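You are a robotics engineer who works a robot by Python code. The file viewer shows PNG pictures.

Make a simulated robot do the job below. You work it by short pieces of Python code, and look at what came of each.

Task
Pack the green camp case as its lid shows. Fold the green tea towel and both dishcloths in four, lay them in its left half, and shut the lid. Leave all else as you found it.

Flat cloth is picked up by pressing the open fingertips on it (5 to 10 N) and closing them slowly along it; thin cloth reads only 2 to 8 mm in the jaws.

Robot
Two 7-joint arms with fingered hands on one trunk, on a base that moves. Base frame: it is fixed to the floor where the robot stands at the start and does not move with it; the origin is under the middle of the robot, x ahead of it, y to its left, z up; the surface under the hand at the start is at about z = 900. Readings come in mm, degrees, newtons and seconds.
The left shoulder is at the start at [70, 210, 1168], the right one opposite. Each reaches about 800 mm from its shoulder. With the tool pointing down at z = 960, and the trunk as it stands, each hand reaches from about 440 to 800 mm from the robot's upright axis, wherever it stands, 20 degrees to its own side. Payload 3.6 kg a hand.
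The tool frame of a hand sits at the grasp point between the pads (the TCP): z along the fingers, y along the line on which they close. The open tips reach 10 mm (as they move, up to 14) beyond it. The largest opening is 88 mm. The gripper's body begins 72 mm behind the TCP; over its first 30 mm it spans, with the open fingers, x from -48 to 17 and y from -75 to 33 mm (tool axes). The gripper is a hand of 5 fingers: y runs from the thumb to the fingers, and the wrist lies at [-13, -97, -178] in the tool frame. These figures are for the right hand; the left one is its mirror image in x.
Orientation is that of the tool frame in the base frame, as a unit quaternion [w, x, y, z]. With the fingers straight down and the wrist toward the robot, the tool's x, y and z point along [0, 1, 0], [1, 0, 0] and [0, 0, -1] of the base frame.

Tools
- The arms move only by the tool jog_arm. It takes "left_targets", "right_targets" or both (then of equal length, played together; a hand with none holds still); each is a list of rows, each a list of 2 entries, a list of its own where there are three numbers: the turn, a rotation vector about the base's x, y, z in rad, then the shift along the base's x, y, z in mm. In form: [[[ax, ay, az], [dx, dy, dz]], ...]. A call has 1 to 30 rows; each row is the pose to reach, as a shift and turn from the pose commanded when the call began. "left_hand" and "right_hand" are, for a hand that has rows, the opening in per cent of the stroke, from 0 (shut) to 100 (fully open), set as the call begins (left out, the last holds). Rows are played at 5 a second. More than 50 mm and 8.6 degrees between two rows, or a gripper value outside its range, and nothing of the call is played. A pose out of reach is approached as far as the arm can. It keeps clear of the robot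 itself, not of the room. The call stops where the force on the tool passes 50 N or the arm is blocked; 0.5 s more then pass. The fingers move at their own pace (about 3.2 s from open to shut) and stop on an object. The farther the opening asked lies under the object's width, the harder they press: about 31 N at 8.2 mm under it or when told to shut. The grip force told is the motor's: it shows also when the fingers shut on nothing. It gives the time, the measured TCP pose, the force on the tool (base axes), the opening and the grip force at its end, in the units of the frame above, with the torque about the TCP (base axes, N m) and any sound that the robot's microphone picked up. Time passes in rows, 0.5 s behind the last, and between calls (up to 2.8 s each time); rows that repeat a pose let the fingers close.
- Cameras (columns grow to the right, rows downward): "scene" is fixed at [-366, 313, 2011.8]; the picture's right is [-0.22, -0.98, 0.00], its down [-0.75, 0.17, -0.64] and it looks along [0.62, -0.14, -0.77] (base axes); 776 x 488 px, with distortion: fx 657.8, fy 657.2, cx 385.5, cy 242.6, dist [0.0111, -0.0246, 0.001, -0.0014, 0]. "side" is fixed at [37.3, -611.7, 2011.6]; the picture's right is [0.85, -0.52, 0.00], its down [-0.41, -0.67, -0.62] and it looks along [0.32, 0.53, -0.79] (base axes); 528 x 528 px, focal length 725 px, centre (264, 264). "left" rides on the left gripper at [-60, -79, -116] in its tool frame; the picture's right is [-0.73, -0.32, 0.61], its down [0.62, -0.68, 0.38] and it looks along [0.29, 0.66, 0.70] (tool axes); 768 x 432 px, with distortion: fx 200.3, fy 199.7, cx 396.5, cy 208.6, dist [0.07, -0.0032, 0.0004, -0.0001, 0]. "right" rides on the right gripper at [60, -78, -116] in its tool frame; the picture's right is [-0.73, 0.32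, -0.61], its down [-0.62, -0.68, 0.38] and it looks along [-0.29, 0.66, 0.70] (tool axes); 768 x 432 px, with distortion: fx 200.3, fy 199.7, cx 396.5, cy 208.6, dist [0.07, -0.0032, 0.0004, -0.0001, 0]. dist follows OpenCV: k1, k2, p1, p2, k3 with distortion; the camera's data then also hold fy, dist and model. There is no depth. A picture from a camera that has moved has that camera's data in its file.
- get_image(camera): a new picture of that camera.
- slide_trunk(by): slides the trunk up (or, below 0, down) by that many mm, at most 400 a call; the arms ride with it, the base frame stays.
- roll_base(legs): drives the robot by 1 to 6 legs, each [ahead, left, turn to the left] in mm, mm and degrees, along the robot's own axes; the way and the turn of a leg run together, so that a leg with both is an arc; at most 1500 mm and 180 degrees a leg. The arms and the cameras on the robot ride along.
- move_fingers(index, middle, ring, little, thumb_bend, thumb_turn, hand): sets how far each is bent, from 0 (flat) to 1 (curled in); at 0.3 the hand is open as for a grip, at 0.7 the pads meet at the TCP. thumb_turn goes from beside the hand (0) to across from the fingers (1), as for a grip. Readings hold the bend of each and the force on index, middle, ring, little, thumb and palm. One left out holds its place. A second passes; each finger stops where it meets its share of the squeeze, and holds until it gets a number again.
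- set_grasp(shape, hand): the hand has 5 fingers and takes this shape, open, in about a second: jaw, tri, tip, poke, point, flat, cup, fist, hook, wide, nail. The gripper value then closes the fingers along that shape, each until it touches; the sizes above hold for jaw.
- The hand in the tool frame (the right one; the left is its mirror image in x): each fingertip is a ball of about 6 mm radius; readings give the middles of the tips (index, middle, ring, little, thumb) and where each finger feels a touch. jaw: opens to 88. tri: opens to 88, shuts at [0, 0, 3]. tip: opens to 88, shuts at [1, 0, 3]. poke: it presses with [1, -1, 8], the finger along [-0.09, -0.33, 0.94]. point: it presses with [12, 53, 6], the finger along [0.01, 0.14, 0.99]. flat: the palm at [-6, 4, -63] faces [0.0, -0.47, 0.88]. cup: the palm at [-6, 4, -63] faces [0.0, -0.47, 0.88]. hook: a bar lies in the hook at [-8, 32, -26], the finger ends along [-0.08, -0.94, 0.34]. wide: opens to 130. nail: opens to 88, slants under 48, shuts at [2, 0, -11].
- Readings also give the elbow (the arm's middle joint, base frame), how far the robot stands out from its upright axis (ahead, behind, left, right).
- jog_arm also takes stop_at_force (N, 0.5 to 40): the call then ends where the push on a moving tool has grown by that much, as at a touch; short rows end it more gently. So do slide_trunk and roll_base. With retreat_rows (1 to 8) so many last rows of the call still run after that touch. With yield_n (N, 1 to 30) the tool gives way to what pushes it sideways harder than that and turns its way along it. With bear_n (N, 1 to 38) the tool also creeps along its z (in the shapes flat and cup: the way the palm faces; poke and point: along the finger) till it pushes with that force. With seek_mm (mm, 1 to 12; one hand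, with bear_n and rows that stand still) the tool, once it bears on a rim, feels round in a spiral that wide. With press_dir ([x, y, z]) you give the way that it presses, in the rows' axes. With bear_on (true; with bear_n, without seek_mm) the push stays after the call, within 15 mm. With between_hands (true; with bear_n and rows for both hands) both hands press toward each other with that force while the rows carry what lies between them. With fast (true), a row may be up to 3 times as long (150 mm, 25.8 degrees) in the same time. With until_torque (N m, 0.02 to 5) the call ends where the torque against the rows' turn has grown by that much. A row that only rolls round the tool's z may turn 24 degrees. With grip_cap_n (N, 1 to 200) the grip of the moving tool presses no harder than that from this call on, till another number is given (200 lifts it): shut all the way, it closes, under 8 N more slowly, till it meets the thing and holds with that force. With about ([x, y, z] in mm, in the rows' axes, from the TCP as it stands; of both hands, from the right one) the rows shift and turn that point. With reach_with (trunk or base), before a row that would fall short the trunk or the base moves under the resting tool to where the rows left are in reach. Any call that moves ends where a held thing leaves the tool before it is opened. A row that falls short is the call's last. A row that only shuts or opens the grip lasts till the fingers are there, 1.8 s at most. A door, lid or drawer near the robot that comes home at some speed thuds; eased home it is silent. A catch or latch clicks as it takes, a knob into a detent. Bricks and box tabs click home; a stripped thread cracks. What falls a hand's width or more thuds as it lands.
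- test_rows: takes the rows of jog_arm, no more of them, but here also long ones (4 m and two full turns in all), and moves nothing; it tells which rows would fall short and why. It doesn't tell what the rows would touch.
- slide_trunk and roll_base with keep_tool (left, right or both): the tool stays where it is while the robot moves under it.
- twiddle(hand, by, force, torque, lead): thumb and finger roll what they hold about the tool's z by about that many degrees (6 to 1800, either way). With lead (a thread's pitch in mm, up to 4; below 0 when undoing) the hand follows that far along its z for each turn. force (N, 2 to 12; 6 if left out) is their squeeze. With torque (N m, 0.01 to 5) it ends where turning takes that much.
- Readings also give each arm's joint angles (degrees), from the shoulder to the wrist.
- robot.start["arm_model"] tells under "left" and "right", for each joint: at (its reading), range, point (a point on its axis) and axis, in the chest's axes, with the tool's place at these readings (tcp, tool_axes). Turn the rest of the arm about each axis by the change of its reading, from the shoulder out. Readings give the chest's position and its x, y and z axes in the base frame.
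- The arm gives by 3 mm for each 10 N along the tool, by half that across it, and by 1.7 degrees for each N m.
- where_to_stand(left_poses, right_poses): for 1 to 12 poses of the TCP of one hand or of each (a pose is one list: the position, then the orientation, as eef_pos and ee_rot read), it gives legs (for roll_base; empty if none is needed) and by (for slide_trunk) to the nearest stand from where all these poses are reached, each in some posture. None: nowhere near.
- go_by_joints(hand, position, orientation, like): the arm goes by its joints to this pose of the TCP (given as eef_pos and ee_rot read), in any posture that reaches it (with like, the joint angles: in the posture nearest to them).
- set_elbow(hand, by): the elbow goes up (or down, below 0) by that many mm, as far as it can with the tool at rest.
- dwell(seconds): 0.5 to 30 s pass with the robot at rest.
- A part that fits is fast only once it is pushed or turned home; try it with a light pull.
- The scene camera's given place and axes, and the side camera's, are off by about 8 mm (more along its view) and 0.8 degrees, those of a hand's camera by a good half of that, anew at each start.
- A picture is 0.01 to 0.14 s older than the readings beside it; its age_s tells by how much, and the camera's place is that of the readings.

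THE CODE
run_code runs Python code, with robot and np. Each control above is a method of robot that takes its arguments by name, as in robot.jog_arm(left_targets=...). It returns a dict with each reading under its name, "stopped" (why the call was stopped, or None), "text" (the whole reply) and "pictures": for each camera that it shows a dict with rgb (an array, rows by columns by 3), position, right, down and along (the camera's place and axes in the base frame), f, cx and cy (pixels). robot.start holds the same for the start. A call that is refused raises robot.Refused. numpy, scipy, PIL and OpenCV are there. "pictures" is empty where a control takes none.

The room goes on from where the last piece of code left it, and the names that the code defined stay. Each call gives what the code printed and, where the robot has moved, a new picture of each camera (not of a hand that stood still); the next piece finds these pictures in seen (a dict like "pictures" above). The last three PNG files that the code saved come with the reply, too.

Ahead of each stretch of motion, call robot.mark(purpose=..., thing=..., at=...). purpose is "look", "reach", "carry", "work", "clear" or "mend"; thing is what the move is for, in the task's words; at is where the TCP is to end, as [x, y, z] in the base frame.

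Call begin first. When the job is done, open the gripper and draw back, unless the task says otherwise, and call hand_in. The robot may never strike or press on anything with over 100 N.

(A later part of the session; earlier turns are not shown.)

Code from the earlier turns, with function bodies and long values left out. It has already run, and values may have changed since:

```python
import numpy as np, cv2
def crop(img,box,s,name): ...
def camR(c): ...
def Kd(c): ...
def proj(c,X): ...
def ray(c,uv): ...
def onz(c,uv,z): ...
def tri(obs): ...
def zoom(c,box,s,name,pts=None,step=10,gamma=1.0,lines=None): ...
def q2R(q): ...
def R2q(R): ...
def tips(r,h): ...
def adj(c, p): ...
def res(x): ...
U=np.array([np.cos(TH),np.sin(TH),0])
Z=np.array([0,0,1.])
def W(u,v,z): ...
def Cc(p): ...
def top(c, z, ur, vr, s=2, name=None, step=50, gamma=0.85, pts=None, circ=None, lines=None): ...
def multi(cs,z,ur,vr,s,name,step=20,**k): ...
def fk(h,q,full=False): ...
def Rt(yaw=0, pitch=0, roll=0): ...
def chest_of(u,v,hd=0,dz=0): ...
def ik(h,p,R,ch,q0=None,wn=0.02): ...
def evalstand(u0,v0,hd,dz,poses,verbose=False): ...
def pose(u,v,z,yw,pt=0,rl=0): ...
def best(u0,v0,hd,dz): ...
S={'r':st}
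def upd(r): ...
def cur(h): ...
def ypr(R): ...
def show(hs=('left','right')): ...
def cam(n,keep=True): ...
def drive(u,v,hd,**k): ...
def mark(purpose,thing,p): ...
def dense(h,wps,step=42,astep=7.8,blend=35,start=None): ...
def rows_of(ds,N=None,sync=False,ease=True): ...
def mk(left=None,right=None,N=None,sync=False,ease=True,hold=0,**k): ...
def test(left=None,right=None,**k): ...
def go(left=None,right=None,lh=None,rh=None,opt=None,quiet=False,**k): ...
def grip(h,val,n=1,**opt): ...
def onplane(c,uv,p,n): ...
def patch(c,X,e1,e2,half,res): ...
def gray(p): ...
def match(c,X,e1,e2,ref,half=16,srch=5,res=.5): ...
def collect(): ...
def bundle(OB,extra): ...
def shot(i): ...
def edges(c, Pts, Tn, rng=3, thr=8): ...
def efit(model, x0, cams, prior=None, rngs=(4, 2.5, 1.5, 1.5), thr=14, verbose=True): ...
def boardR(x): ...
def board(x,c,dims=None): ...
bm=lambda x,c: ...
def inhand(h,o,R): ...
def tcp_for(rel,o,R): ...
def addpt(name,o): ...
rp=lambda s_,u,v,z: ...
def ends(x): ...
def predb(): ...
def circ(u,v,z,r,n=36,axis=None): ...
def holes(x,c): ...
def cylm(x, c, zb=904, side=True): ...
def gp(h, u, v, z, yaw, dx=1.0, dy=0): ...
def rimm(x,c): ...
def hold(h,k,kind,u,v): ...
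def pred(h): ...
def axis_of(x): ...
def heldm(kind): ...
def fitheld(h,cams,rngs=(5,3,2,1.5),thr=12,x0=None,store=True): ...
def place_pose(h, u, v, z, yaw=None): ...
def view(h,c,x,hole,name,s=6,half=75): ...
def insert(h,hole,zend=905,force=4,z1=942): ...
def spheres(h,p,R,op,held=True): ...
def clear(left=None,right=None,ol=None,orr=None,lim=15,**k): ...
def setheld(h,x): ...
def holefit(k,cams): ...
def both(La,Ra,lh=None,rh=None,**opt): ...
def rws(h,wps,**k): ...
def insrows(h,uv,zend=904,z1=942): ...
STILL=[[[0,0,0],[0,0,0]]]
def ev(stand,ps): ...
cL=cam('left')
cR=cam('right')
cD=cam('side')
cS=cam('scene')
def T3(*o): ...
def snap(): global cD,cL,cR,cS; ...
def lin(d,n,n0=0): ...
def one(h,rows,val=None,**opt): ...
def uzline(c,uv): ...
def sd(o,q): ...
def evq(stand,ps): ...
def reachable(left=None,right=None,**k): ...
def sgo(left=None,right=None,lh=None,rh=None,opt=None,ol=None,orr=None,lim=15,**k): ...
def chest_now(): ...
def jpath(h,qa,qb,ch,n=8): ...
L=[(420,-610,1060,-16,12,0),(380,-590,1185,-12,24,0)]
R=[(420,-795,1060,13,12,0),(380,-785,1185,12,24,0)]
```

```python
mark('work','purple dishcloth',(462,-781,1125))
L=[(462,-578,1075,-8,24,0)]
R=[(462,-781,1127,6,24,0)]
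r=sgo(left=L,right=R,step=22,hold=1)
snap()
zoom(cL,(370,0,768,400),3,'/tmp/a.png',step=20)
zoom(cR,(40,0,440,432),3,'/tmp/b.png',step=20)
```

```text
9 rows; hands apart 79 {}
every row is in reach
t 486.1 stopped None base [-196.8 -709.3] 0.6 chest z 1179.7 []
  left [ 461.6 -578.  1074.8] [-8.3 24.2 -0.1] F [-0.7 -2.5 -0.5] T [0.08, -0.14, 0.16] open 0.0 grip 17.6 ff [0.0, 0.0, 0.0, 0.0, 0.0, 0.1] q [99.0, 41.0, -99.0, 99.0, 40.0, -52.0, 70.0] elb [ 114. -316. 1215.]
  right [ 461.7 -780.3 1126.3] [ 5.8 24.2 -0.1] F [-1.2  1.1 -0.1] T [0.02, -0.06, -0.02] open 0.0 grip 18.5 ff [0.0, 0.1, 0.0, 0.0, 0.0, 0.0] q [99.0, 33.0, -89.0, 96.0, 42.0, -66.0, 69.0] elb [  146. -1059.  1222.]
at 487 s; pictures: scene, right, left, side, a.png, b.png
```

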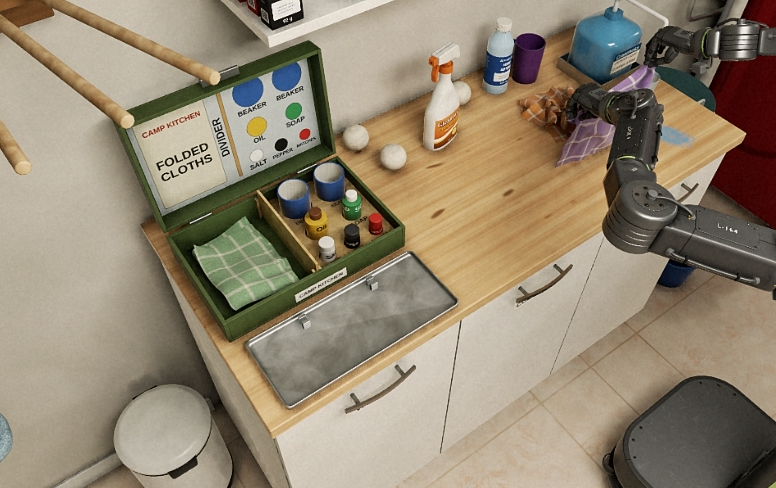

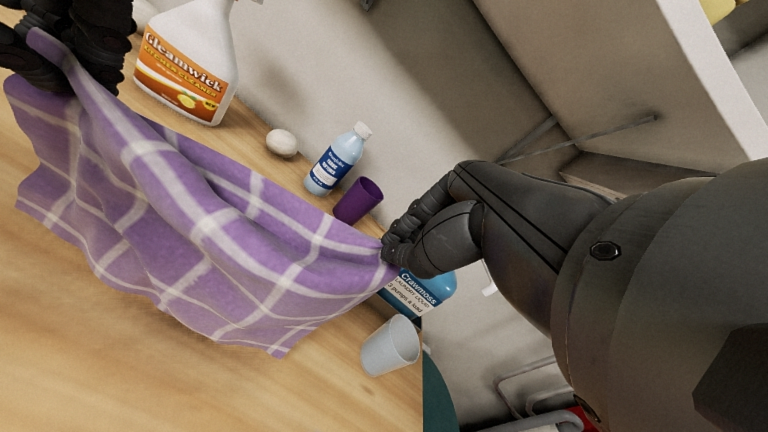

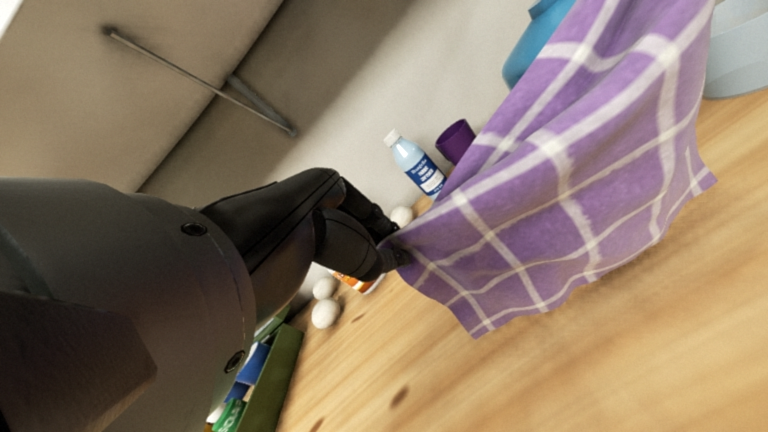

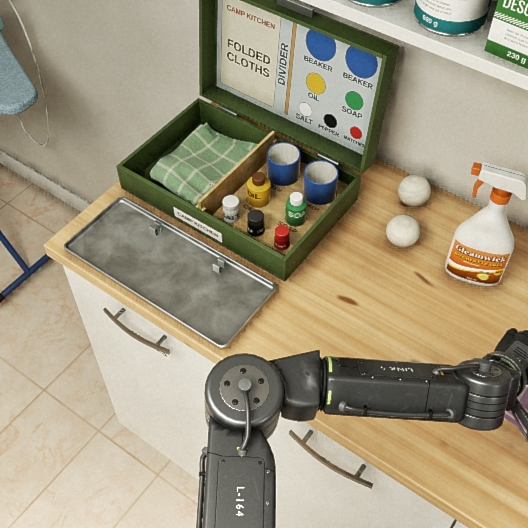

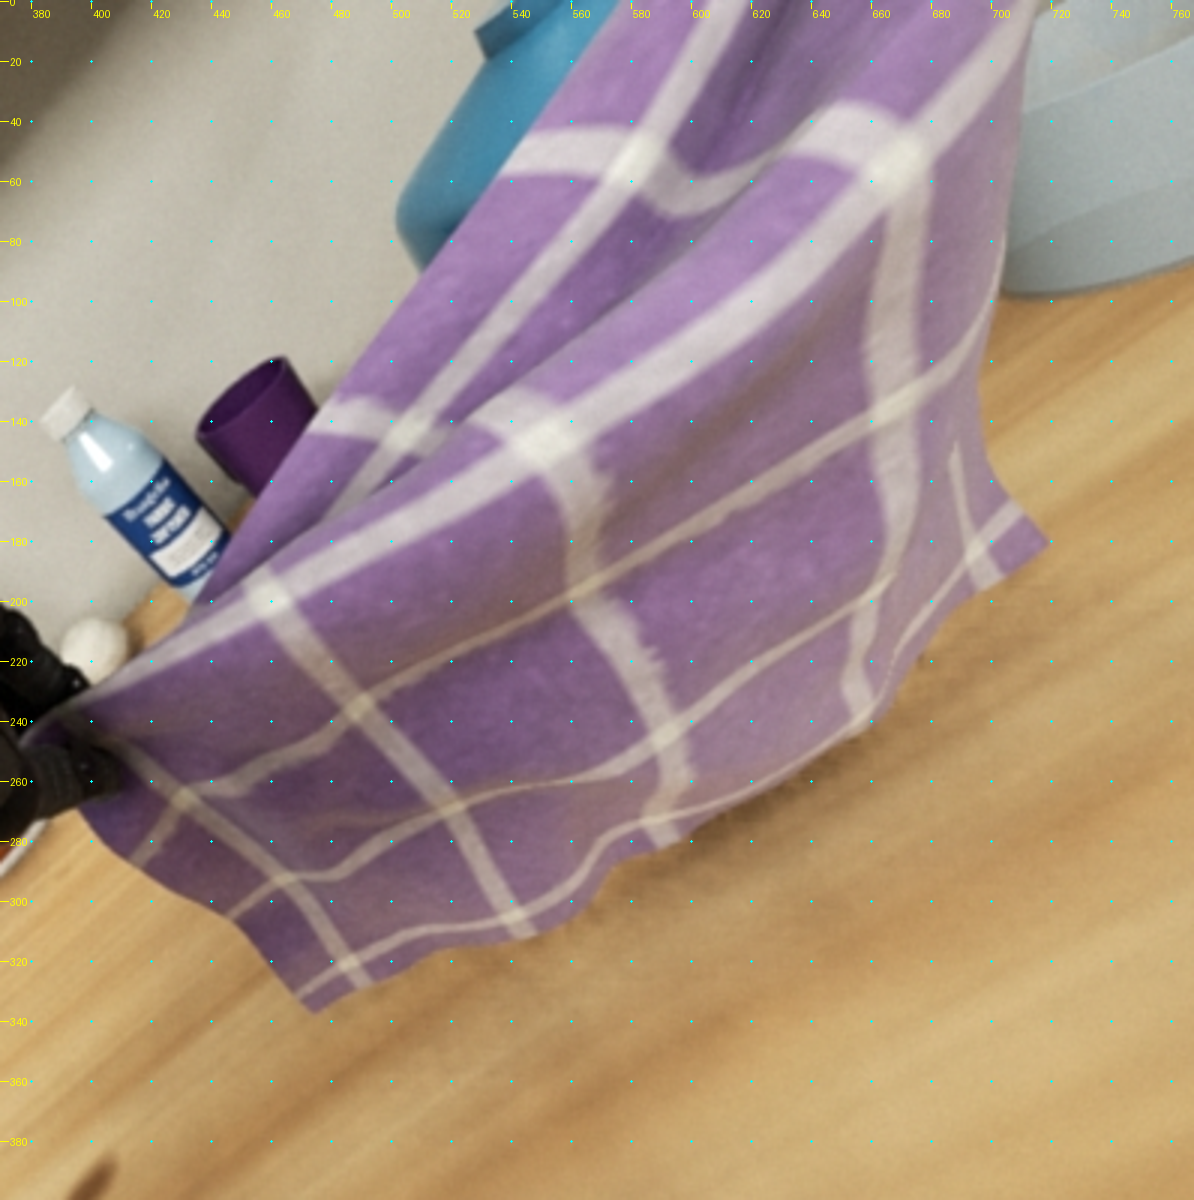

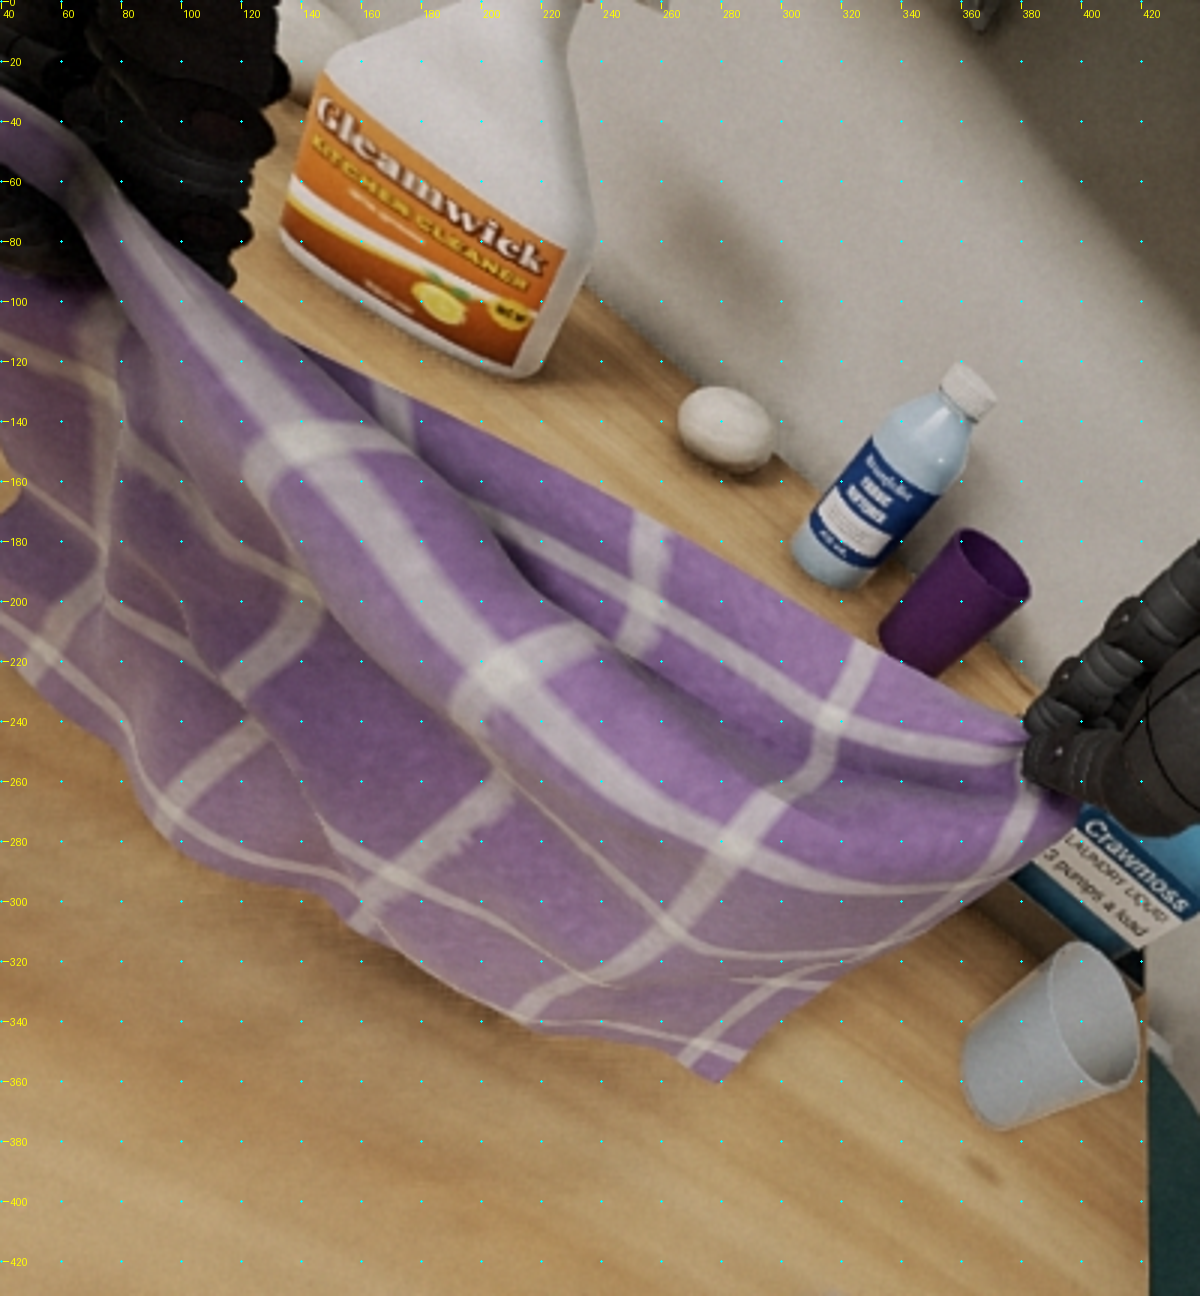

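```python
T3((cL,(474,337)),(cR,(16,207))); T3((cL,(719,181)),(cR,(279,360))); T3((cL,(587,274)),(cR,(160,302)))
mark('work','purple dishcloth',(292,-781,932))
L=[(448,-578,1040,-8,24,0),(395,-578,978,-8,28,0),(343,-578,934,-8,30,0)]
R=[(442,-781,1088,6,24,0),(365,-781,1002,7,28,0),(292,-781,934,8,30,0)]
r=sgo(left=L,right=R,step=18,sync=True)
snap()
multi([cL,cR,cS],904,(230,560),(-850,-520),1.6,'/tmp/top.png',20)
```

```text
[ 468.7 -551.2  917.5] [1.1, 1.7]
[ 467.5 -804.1  907.3] [0.3, 0.2]
[ 455.8 -676.7  918.5] [0.2, 0.2]
16 rows; hands apart 78 {}
every row is in reach
t 490.5 stopped None base [-196.8 -709.3] 0.6 chest z 1180.4 []
  left [ 342.1 -577.8  934.7] [-8.  29.9  0.3] F [-0.5 -3.2 -1.2] T [0.13, -0.13, 0.23] open 0.0 grip 17.7 ff [0.1, 0.0, 0.0, 0.1, 0.1, 0.0] q [77.0, 51.0, -104.0, 124.0, -2.0, -65.0, 96.0] elb [  77. -278. 1126.]
  right [ 291.7 -781.   934.4] [ 7.8 29.8  0.2] F [-0.8  0.9  0.2] T [0.04, -0.07, -0.05] open 0.0 grip 17.6 ff [0.0, 0.0, 0.1, 0.0, 0.0, 0.0] q [63.0, 43.0, -92.0, 131.0, -6.0, -81.0, 89.0] elb [   91. -1108.  1068.]
at 491 s; pictures: scene, right, left, side, top.png
```

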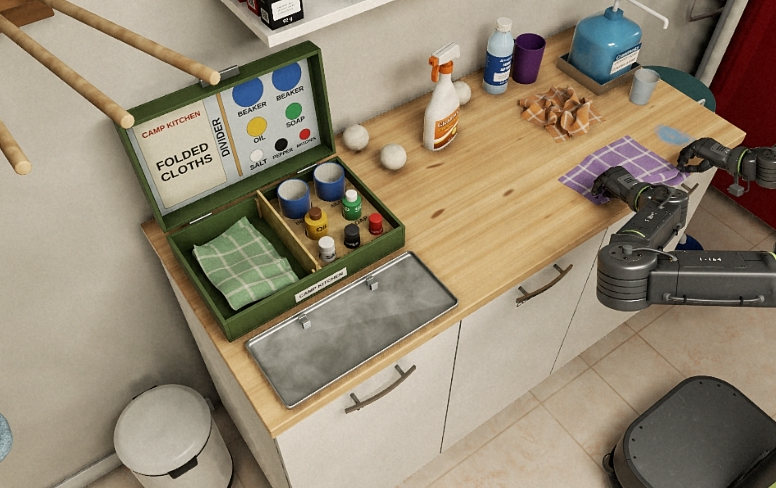

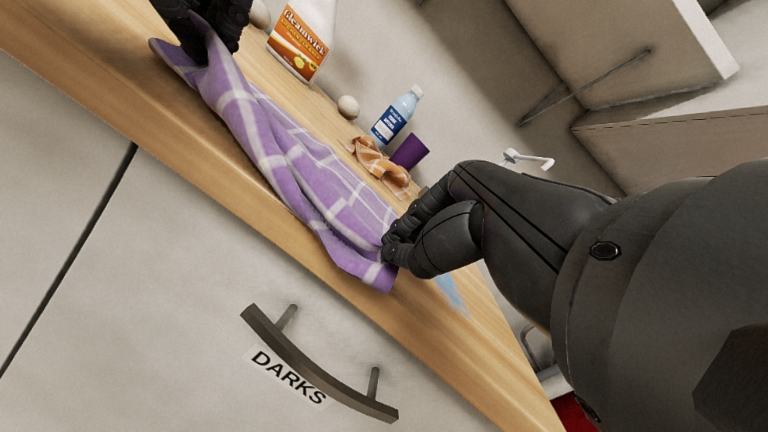

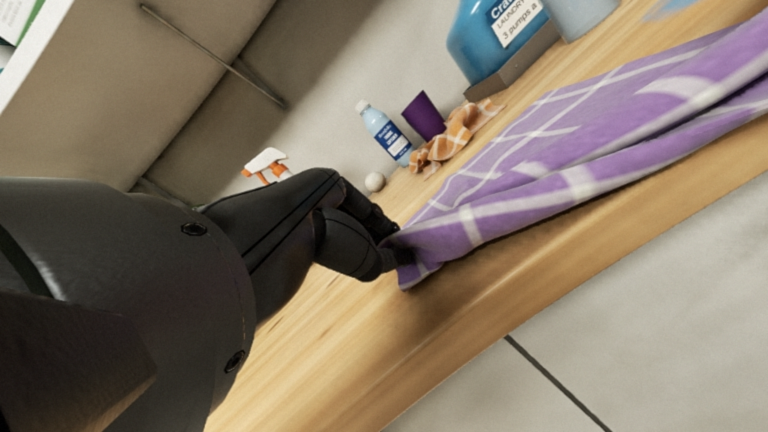

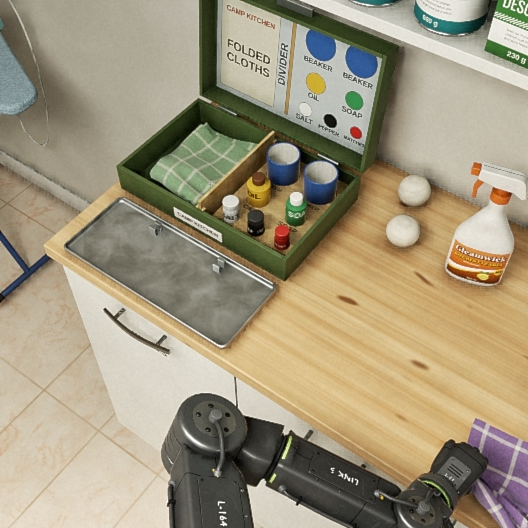

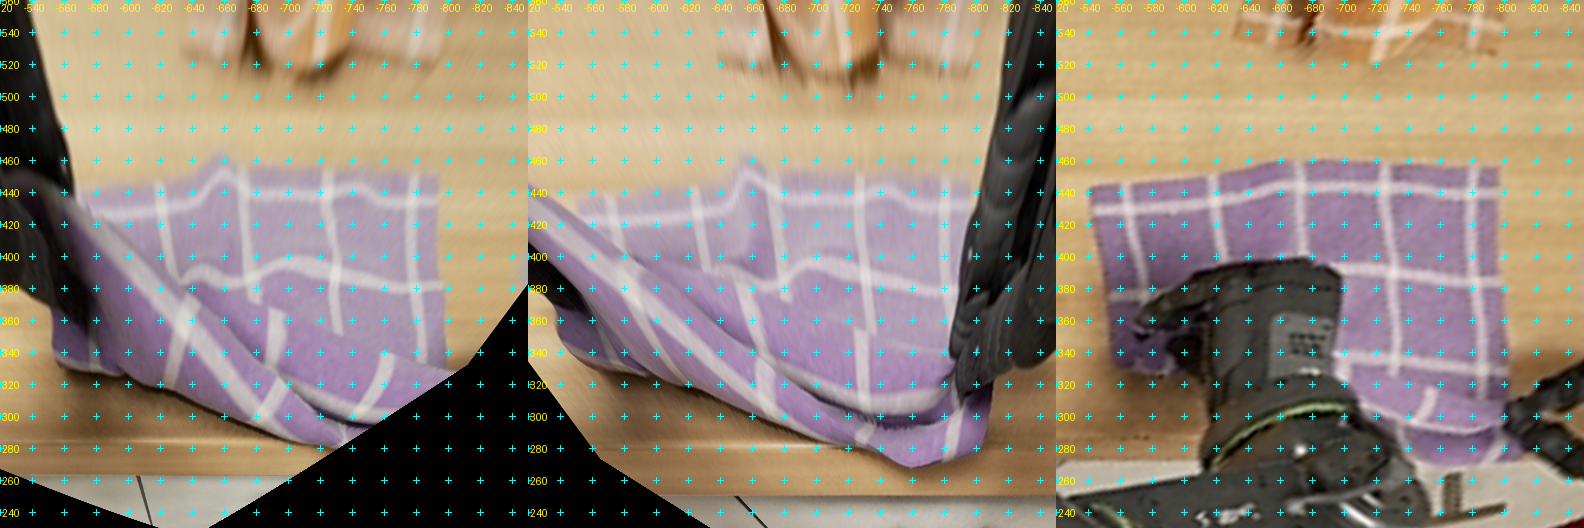

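```python
mark('reach','purple dishcloth',(425,-562,940))
rows=STILL*3+[[[0,0,0],list(map(float,U*a+Z*b))] for a,b in [(0,6),(0,20),(3,38)]]
r=one('left',rows,val=43)
r=sgo(left=[(385,-570,972,-5,14,0),(425,-562,942,0,0.4,0)],step=30)
snap()
print(np.round(Cc(tips(S['r'],'left')),1).tolist())
multi([cL,cR,cD],904,(260,500),(-720,-500),2.3,'/tmp/top.png',20)
```

```text
t 493.3 stopped None base [-196.8 -709.3] 0.6 chest z 1178.6 []
  left [ 345.8 -577.4  972.2] [-8.  29.9  0.3] F [-0.4 -1.9 -2. ] T [0.1, -0.26, 0.23] open 37.4 grip 0.0 ff [0.0, 0.0, 0.0, 0.0, 0.1, 0.0] q [83.0, 52.0, -103.0, 126.0, 5.0, -66.0, 93.0] elb [  77. -274. 1146.]
  right [ 291.9 -781.   934.6] [ 7.8 29.9  0.3] F [-0.7 -0.2 -0.2] T [0.03, -0.08, -0.03] open 0.0 grip 17.3 ff [0.0, 0.1, 0.1, 0.0, 0.1, 0.1] q [63.0, 44.0, -92.0, 131.0, -6.0, -81.0, 89.0] elb [   92. -1109.  1067.]
6 rows; hands apart 93 {}
every row is in reach
t 495.6 stopped None base [-196.8 -709.3] 0.6 chest z 1180.3 []
  left [ 425.2 -561.3  942.5] [-0.2  0.3 -0.1] F [-0.5 -0.3  0.4] T [0.03, -0.03, 0.03] open 37.4 grip 0.0 ff [0.0, 0.1, 0.0, 0.0, 0.1, 0.0] q [91.0, 37.0, -102.0, 91.0, 56.0, -59.0, 66.0] elb [ 131. -336. 1178.]
[[450.2, -566.1, 939.9], [450.0, -552.8, 940.0], [450.9, -537.7, 942.8], [452.3, -525.9, 953.4], [400.4, -561.2, 938.8]]
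at 496 s; pictures: scene, left, side, top.png
```

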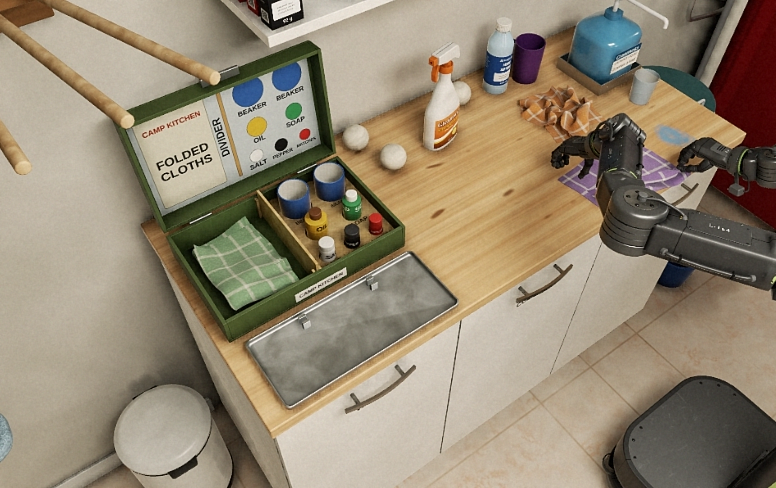

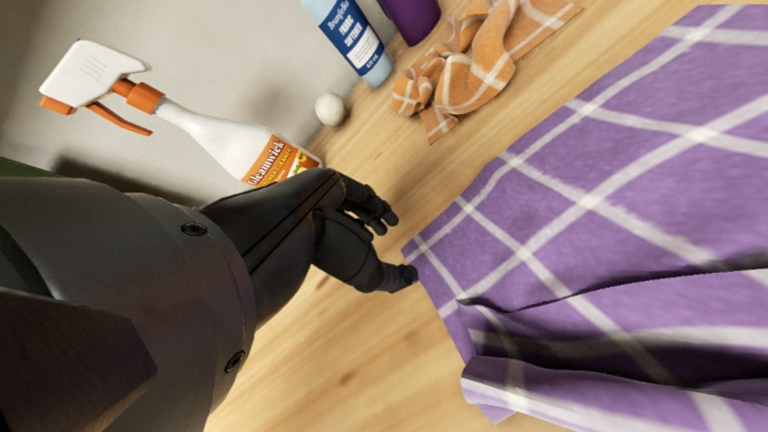

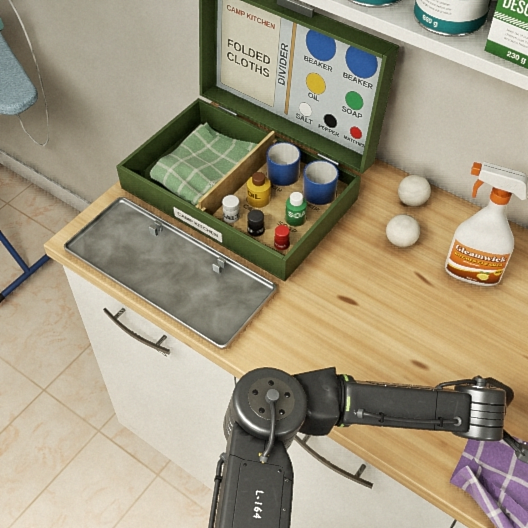

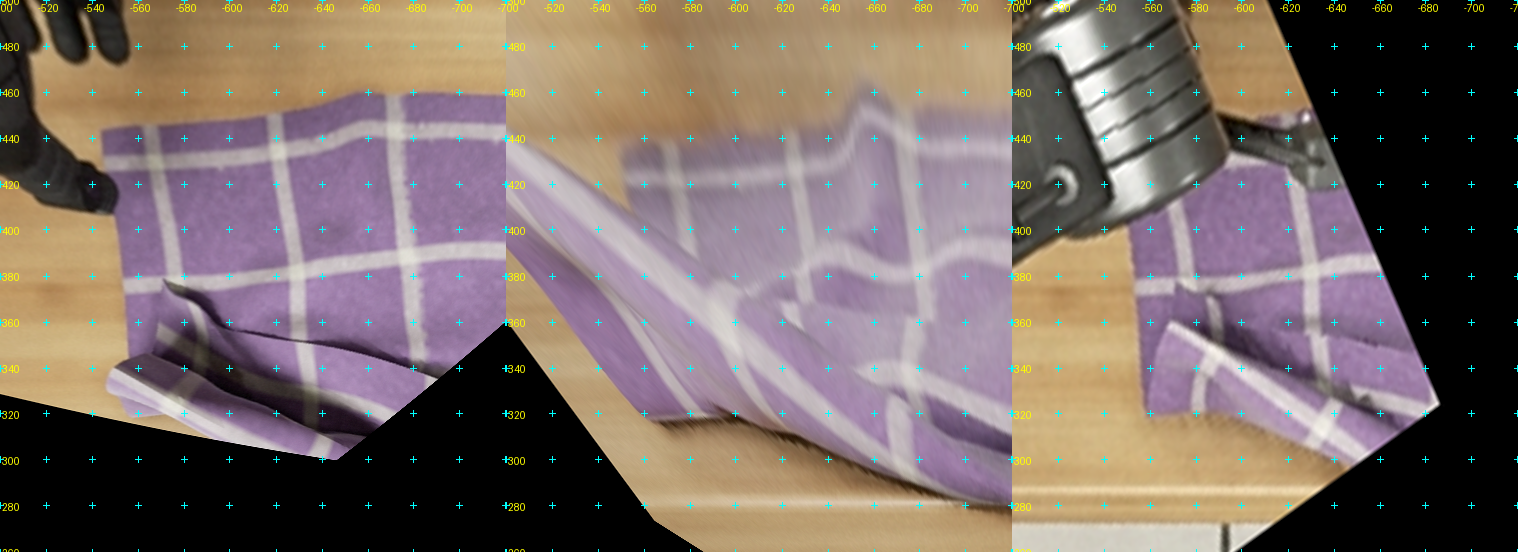

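```python
mark('reach','purple dishcloth',(436,-781,915))
rows=STILL*3+[[[0,0,0],list(map(float,U*a+Z*b))] for a,b in [(0,6),(2,20),(6,38)]]
r=one('right',rows,val=43)
r=sgo(left=[(424,-564,930,0,0.4,0),(423,-565,917,0,0.4,0)],right=[(370,-781,975,5,14,0),(436,-781,932,0,0.4,0)],step=32,sync=True)
snap()
print(np.round(Cc(tips(S['r'],'right')),1).tolist())
multi([cL,cR],904,(340,500),(-840,-700),3.5,'/tmp/top.png',20)
```

```text
t 498.2 stopped None base [-196.8 -709.2] 0.6 chest z 1179.6 []
  left [ 425.3 -560.9  942.7] [-0.2  0.3 -0.1] F [-0.4 -0.4  0.7] T [0.05, -0.01, 0.03] open 37.4 grip 0.1 ff [0.0, 0.0, 0.0, 0.1, 0.0, 0.0] q [91.0, 37.0, -102.0, 91.0, 56.0, -59.0, 66.0] elb [ 131. -336. 1177.]
  right [ 297.4 -781.6  972.8] [ 8.5 30.   0.1] F [-1.3 -0.8  0.2] T [0.07, -0.09, -0.02] open 37.4 grip 0.0 ff [0.0, 0.1, 0.0, 0.0, 0.1, 0.0] q [29.0, 32.0, -48.0, 134.0, -7.0, -81.0, 52.0] elb [   23. -1061.   950.]
7 rows; hands apart 54 {}
right hand would fall short: row 2, 3, 4, 5, 6, 7 (row 2: the arm would meet the robot's body; short by 11.0 mm and 2.0 degrees; another posture of the arm reaches the last pose; with reach_with the robot looks for a place from which the rows are in reach)
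Traceback (most recent call last):
  File "code216", line 4, in <module>
    r=sgo(left=[(424,-564,930,0,0.4,0),(423,-565,917,0,0.4,0)],right=[(370,-781,975,5,14,0),(436,-781,932,0,0.4,0)],step=32,sync=True)
  File "code178", line 6, in sgo
    if not ok: raise RuntimeError('not moved: '+t[:300])
               ^^^^^^^^^^^^^^^^^^^^^^^^^^^^^^^^^^^^^^^^^
RuntimeError: not moved: right hand would fall short: row 2, 3, 4, 5, 6, 7 (row 2: the arm would meet the robot's body; short by 11.0 mm and 2.0 degrees; another posture of the arm reaches the last pose; with reach_with the robot looks for a place from which the rows are in reach)
at 498 s; pictures: scene, right, side
```

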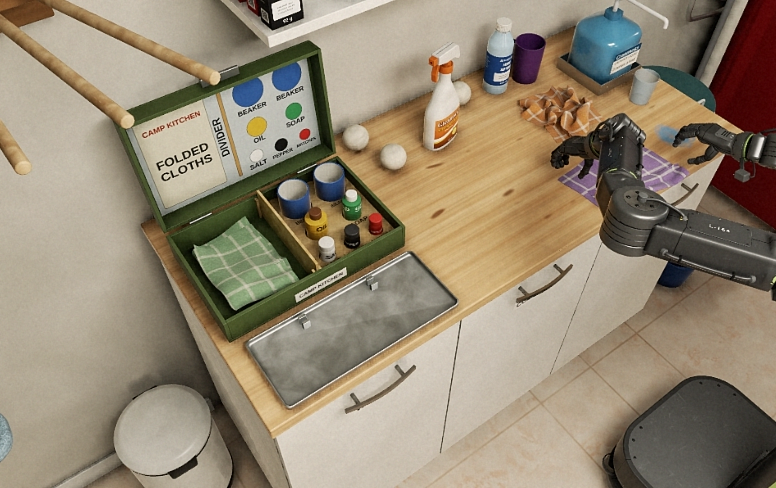

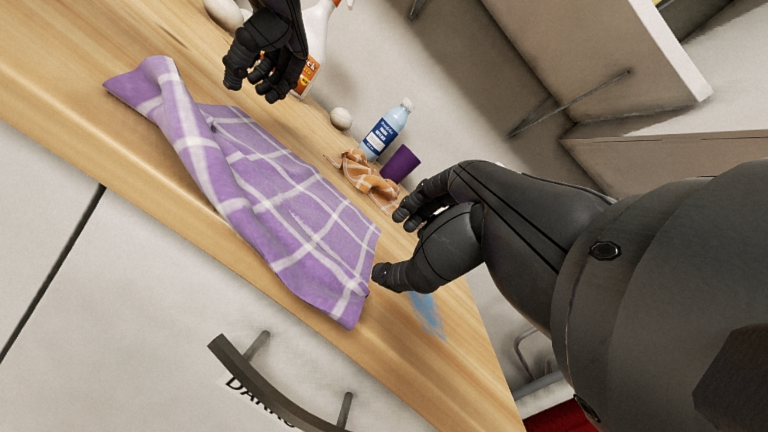

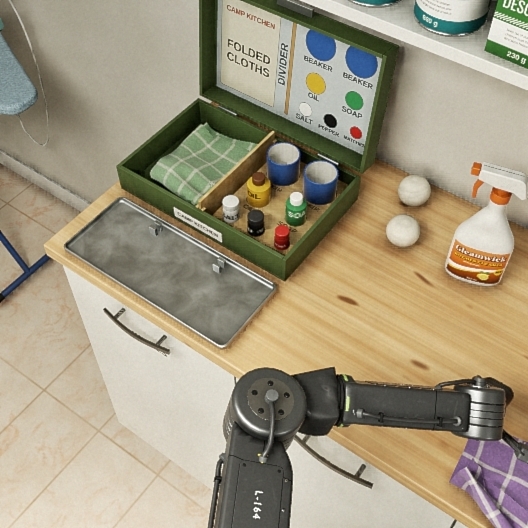

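```python
Lw=[(424,-564,930,0,0.4,0),(423,-565,917,0,0.4,0)]
for Rw in ([(390,-785,980,14,28,0),(436,-781,932,6,0.4,0)],[(400,-785,985,20,30,0),(436,-781,932,10,0.4,0)],[(410,-785,975,10,30,0),(436,-781,932,0,0.4,0)]):
    print(reachable(Lw,Rw,step=32,sync=True))
```

```text
(True, 'every row is in reach')
(True, 'every row is in reach')
(True, 'every row is in reach')
at 498 s; pictures: scene, side
```

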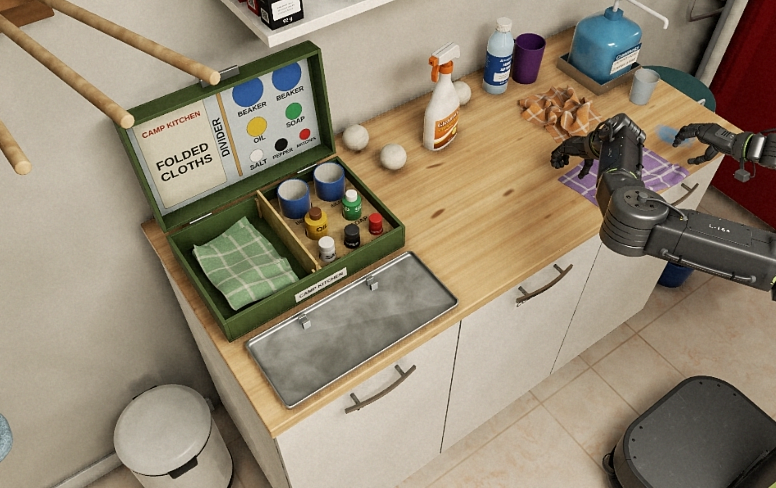

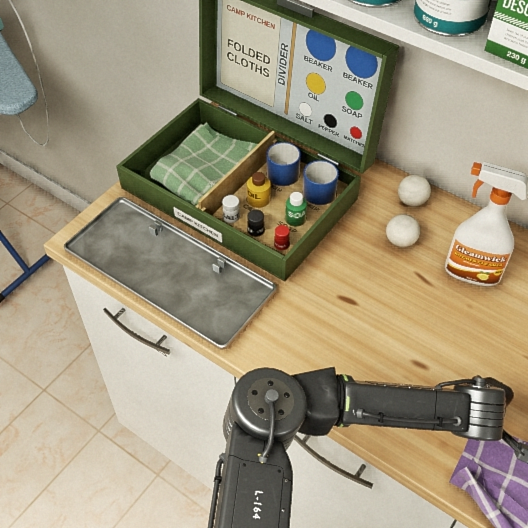

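```python
r=sgo(left=Lw,right=[(390,-785,980,14,28,0),(436,-781,932,6,0.4,0)],step=32,sync=True)
snap()
print(np.round(Cc(tips(S['r'],'right')),1).tolist())
multi([cL,cR],904,(340,500),(-840,-700),3.5,'/tmp/top.png',20)
```

```text
8 rows; hands apart 62 {}
every row is in reach
t 500.4 stopped None base [-196.8 -709.3] 0.6 chest z 1178.8 []
  left [ 422.6 -565.8  916.5] [-0.2  0.3 -0.1] F [ 0.1 -0.   0.9] T [0.04, 0.06, 0.02] open 37.4 grip 0.0 ff [0.1, 0.0, 0.0, 0.0, 0.0, 0.0] q [88.0, 36.0, -102.0, 91.0, 52.0, -58.0, 69.0] elb [ 133. -339. 1163.]
  right [ 436.3 -780.8  932. ] [ 5.6  0.6 -0.2] F [ 0.  -0.7  0.3] T [0.08, 0.03, 0.04] open 37.4 grip 0.1 ff [0.0, 0.1, 0.1, 0.0, 0.0, 0.0] q [58.0, 20.0, -53.0, 85.0, 30.0, -80.0, 42.0] elb [  134. -1002.  1036.]
[[460.7, -773.3, 929.3], [462.0, -787.6, 929.3], [464.5, -801.3, 931.1], [465.7, -814.4, 942.5], [410.8, -783.3, 929.9]]
at 500 s; pictures: scene, right, left, side, top.png
```

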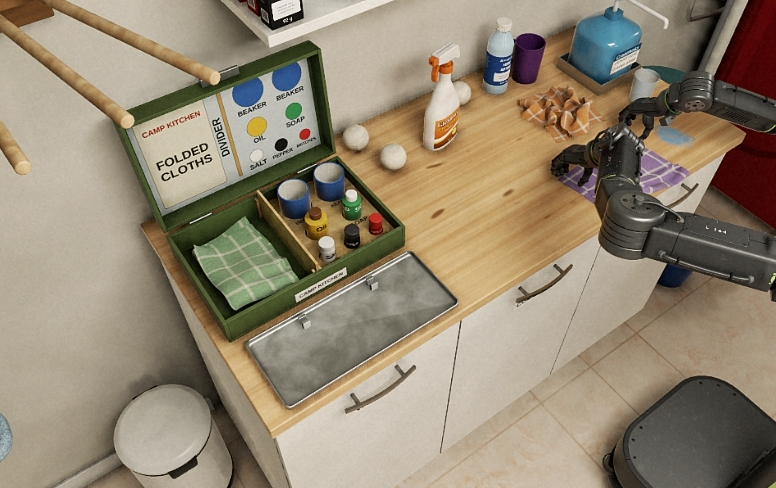

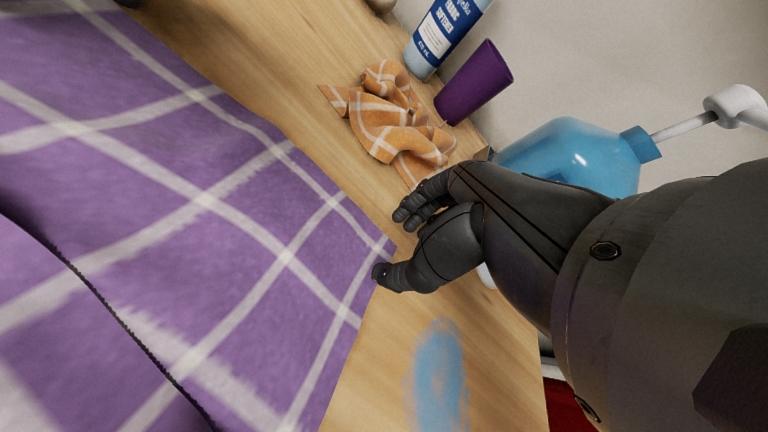

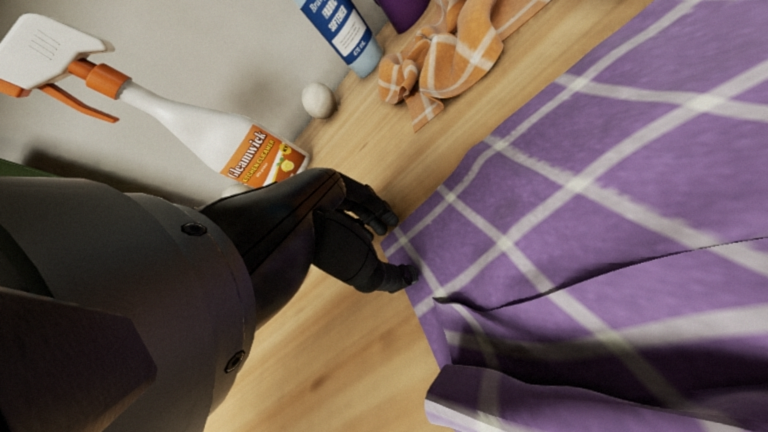

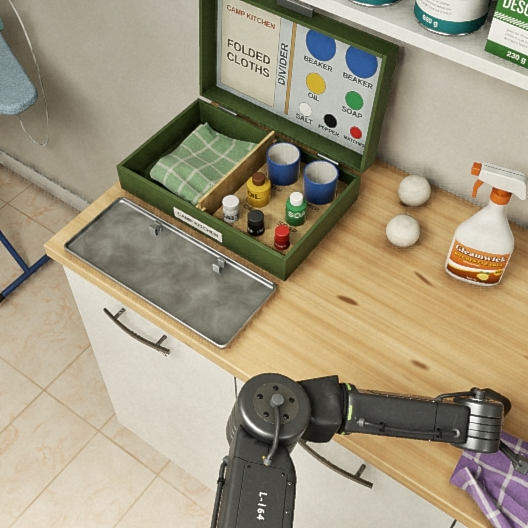

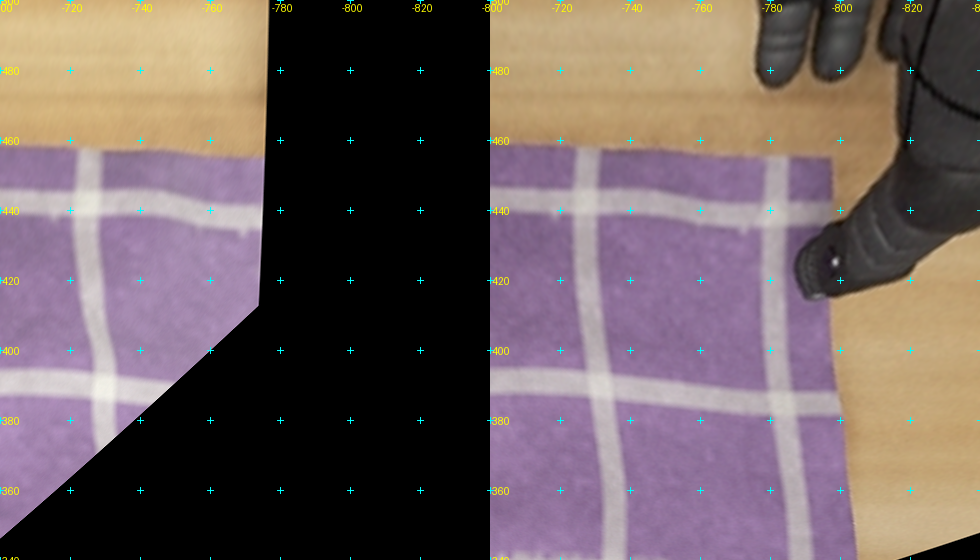

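```python
r=go(right=[(434,-780,916,6,0.4,0)],step=12)
mark('work','purple dishcloth',(434,-780,911))
r=both(STILL*5,STILL*5,bear_n=9)
r=both(STILL*8,STILL*8,lh=0,rh=0,bear_n=9,grip_cap_n=7)
L=[(424,-564,960,-3,6,0),(400,-562,1060,-8,18,0),(365,-562,1165,-10,26,0)]
R=[(430,-779,960,8,6,0),(402,-779,1060,10,18,0),(365,-779,1165,10,26,0)]
print(reachable(L,R,step=26,sync=True))
r=sgo(left=L[:1],right=R[:1],lh=0,rh=0,step=16,opt=dict(grip_cap_n=18))
```

```text
t 501.6 stopped None base [-196.8 -709.3] 0.6 chest z 1179.4 []
  right [ 433.7 -779.8  915.7] [6.1 0.1 0.1] F [ 0.5 -0.   0.4] T [0.01, 0.09, 0.02] open 37.4 grip 0.1 ff [0.0, 0.0, 0.0, 0.0, 0.1, 0.0] q [60.0, 22.0, -59.0, 84.0, 33.0, -76.0, 45.0] elb [  136. -1012.  1044.]
t 503.2 stopped None base [-196.8 -709.3] 0.6 chest z 1179.6 []
  left [ 422.7 -565.9  910.8] [-0.2  0.3 -0.2] F [-0.2 -0.   9.5] T [0.07, 0.21, 0.03] open 38.2 grip 0.1 ff [0.1, 0.1, 0.1, 0.0, 0.1, 0.1] q [87.0, 36.0, -102.0, 90.0, 52.0, -57.0, 68.0] elb [ 134. -342. 1160.]
  right [ 433.1 -779.8  910.5] [ 6.1 -0.1  0.1] F [ 0.2  0.1 10.6] T [-0.05, 0.26, -0.01] open 37.4 grip 0.0 ff [0.0, 0.1, 0.1, 0.1, 0.1, 0.1] q [59.0, 22.0, -59.0, 83.0, 33.0, -75.0, 45.0] elb [  135. -1010.  1042.]
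t 506.7 stopped None base [-196.8 -709.3] 0.6 chest z 1179.5 []
  left [ 422.1 -566.4  910.6] [-0.2  0.4 -0.2] F [-0.7 -1.1  8.4] T [0.07, 0.05, 0.05] open 3.9 grip 7.4 ff [0.1, 0.0, 0.0, 0.0, 0.0, 0.0] q [87.0, 36.0, -102.0, 90.0, 52.0, -57.0, 69.0] elb [ 134. -342. 1159.]
  right [ 432.8 -779.5  910.7] [6.1 0.2 0.1] F [-1.4 -0.3  9.6] T [0.0, 0.16, 0.02] open 0.0 grip 7.1 ff [0.0, 0.0, 0.0, 0.0, 0.1, 0.1] q [59.0, 22.0, -59.0, 83.0, 33.0, -75.0, 45.0] elb [  135. -1009.  1041.]
(True, 'every row is in reach')
5 rows; hands apart 59 {}
every row is in reach
t 508.2 stopped None base [-196.8 -709.3] 0.6 chest z 1179.5 []
  left [ 425.2 -563.   955.3] [-2.7  5.8  0.1] F [-0.4 -0.9 -0.6] T [0.07, -0.11, 0.04] open 0.0 grip 18.1 ff [0.0, 0.0, 0.0, 0.1, 0.0, 0.1] q [90.0, 39.0, -101.0, 96.0, 49.0, -58.0, 69.0] elb [ 124. -324. 1177.]
  right [ 431.  -778.9  955.7] [ 8.2  5.9 -0.1] F [ 0.  -0.4  0.1] T [0.07, 0.01, 0.04] open 0.0 grip 18.0 ff [0.0, 0.1, 0.0, 0.0, 0.1, 0.0] q [67.0, 28.0, -67.0, 92.0, 36.0, -73.0, 52.0] elb [  141. -1038.  1078.]
at 508 s; pictures: scene, right, left, side
```

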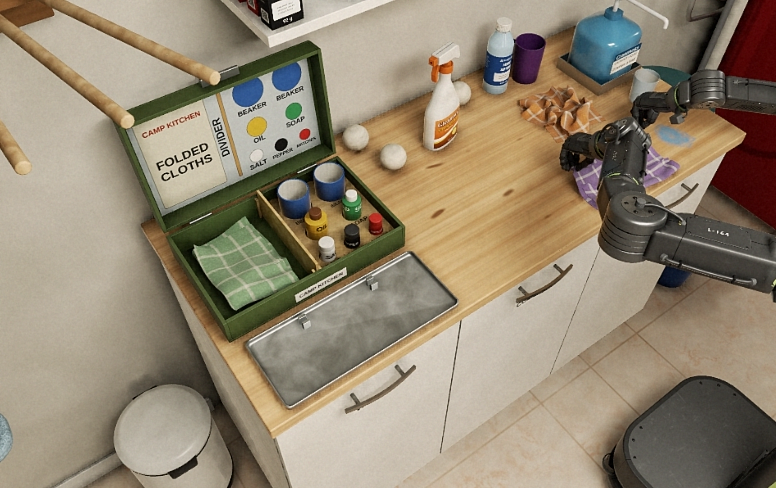

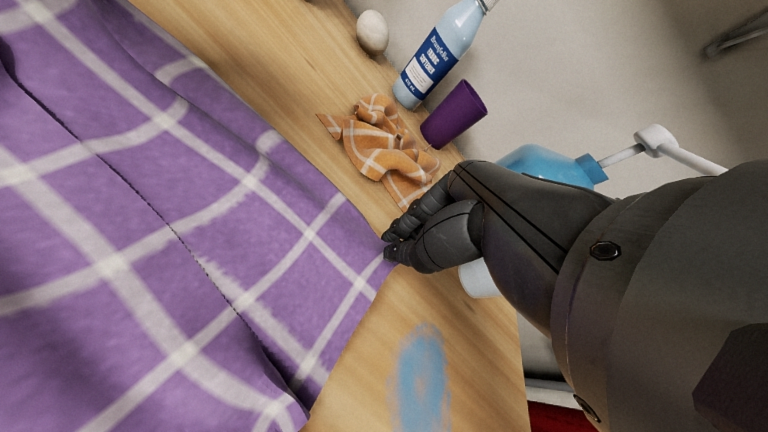

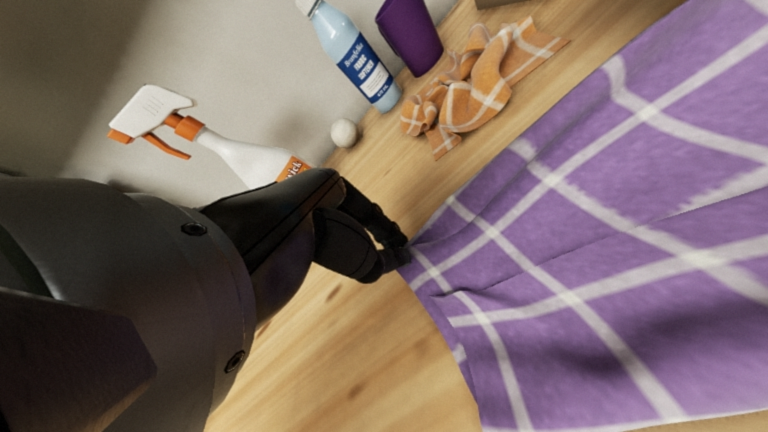

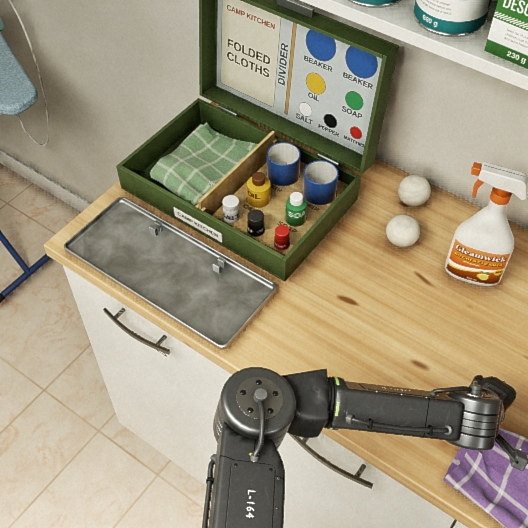

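```python
mark('work','purple dishcloth',(350,-779,1165))
L=[(400,-562,1060,-8,18,0),(350,-562,1165,-10,26,0)]
R=[(402,-779,1060,10,18,0),(350,-779,1165,10,26,0)]
r=sgo(left=L,right=R,step=26,sync=True,hold=2)
snap()
```

```text
13 rows; hands apart 69 {}
every row is in reach
t 511.4 stopped None base [-196.8 -709.3] 0.6 chest z 1179.3 []
  left [ 349.8 -562.  1164.6] [-10.   26.4  -0. ] F [-0.4 -1.7 -1.7] T [0.08, -0.23, 0.17] open 0.0 grip 17.6 ff [0.0, 0.0, 0.0, 0.0, 0.0, 0.0] q [109.0, 55.0, -91.0, 124.0, 50.0, -66.0, 69.0] elb [  55. -262. 1243.]
  right [ 350.5 -779.6 1165.3] [ 9.8 25.9 -0. ] F [-1.3  0.2  0.1] T [0.02, -0.1, -0.08] open 0.0 grip 18.2 ff [0.0, 0.0, 0.0, 0.1, 0.0, 0.1] q [111.0, 42.0, -93.0, 121.0, 48.0, -73.0, 79.0] elb [  108. -1102.  1268.]
at 512 s; pictures: scene, right, left, side
```

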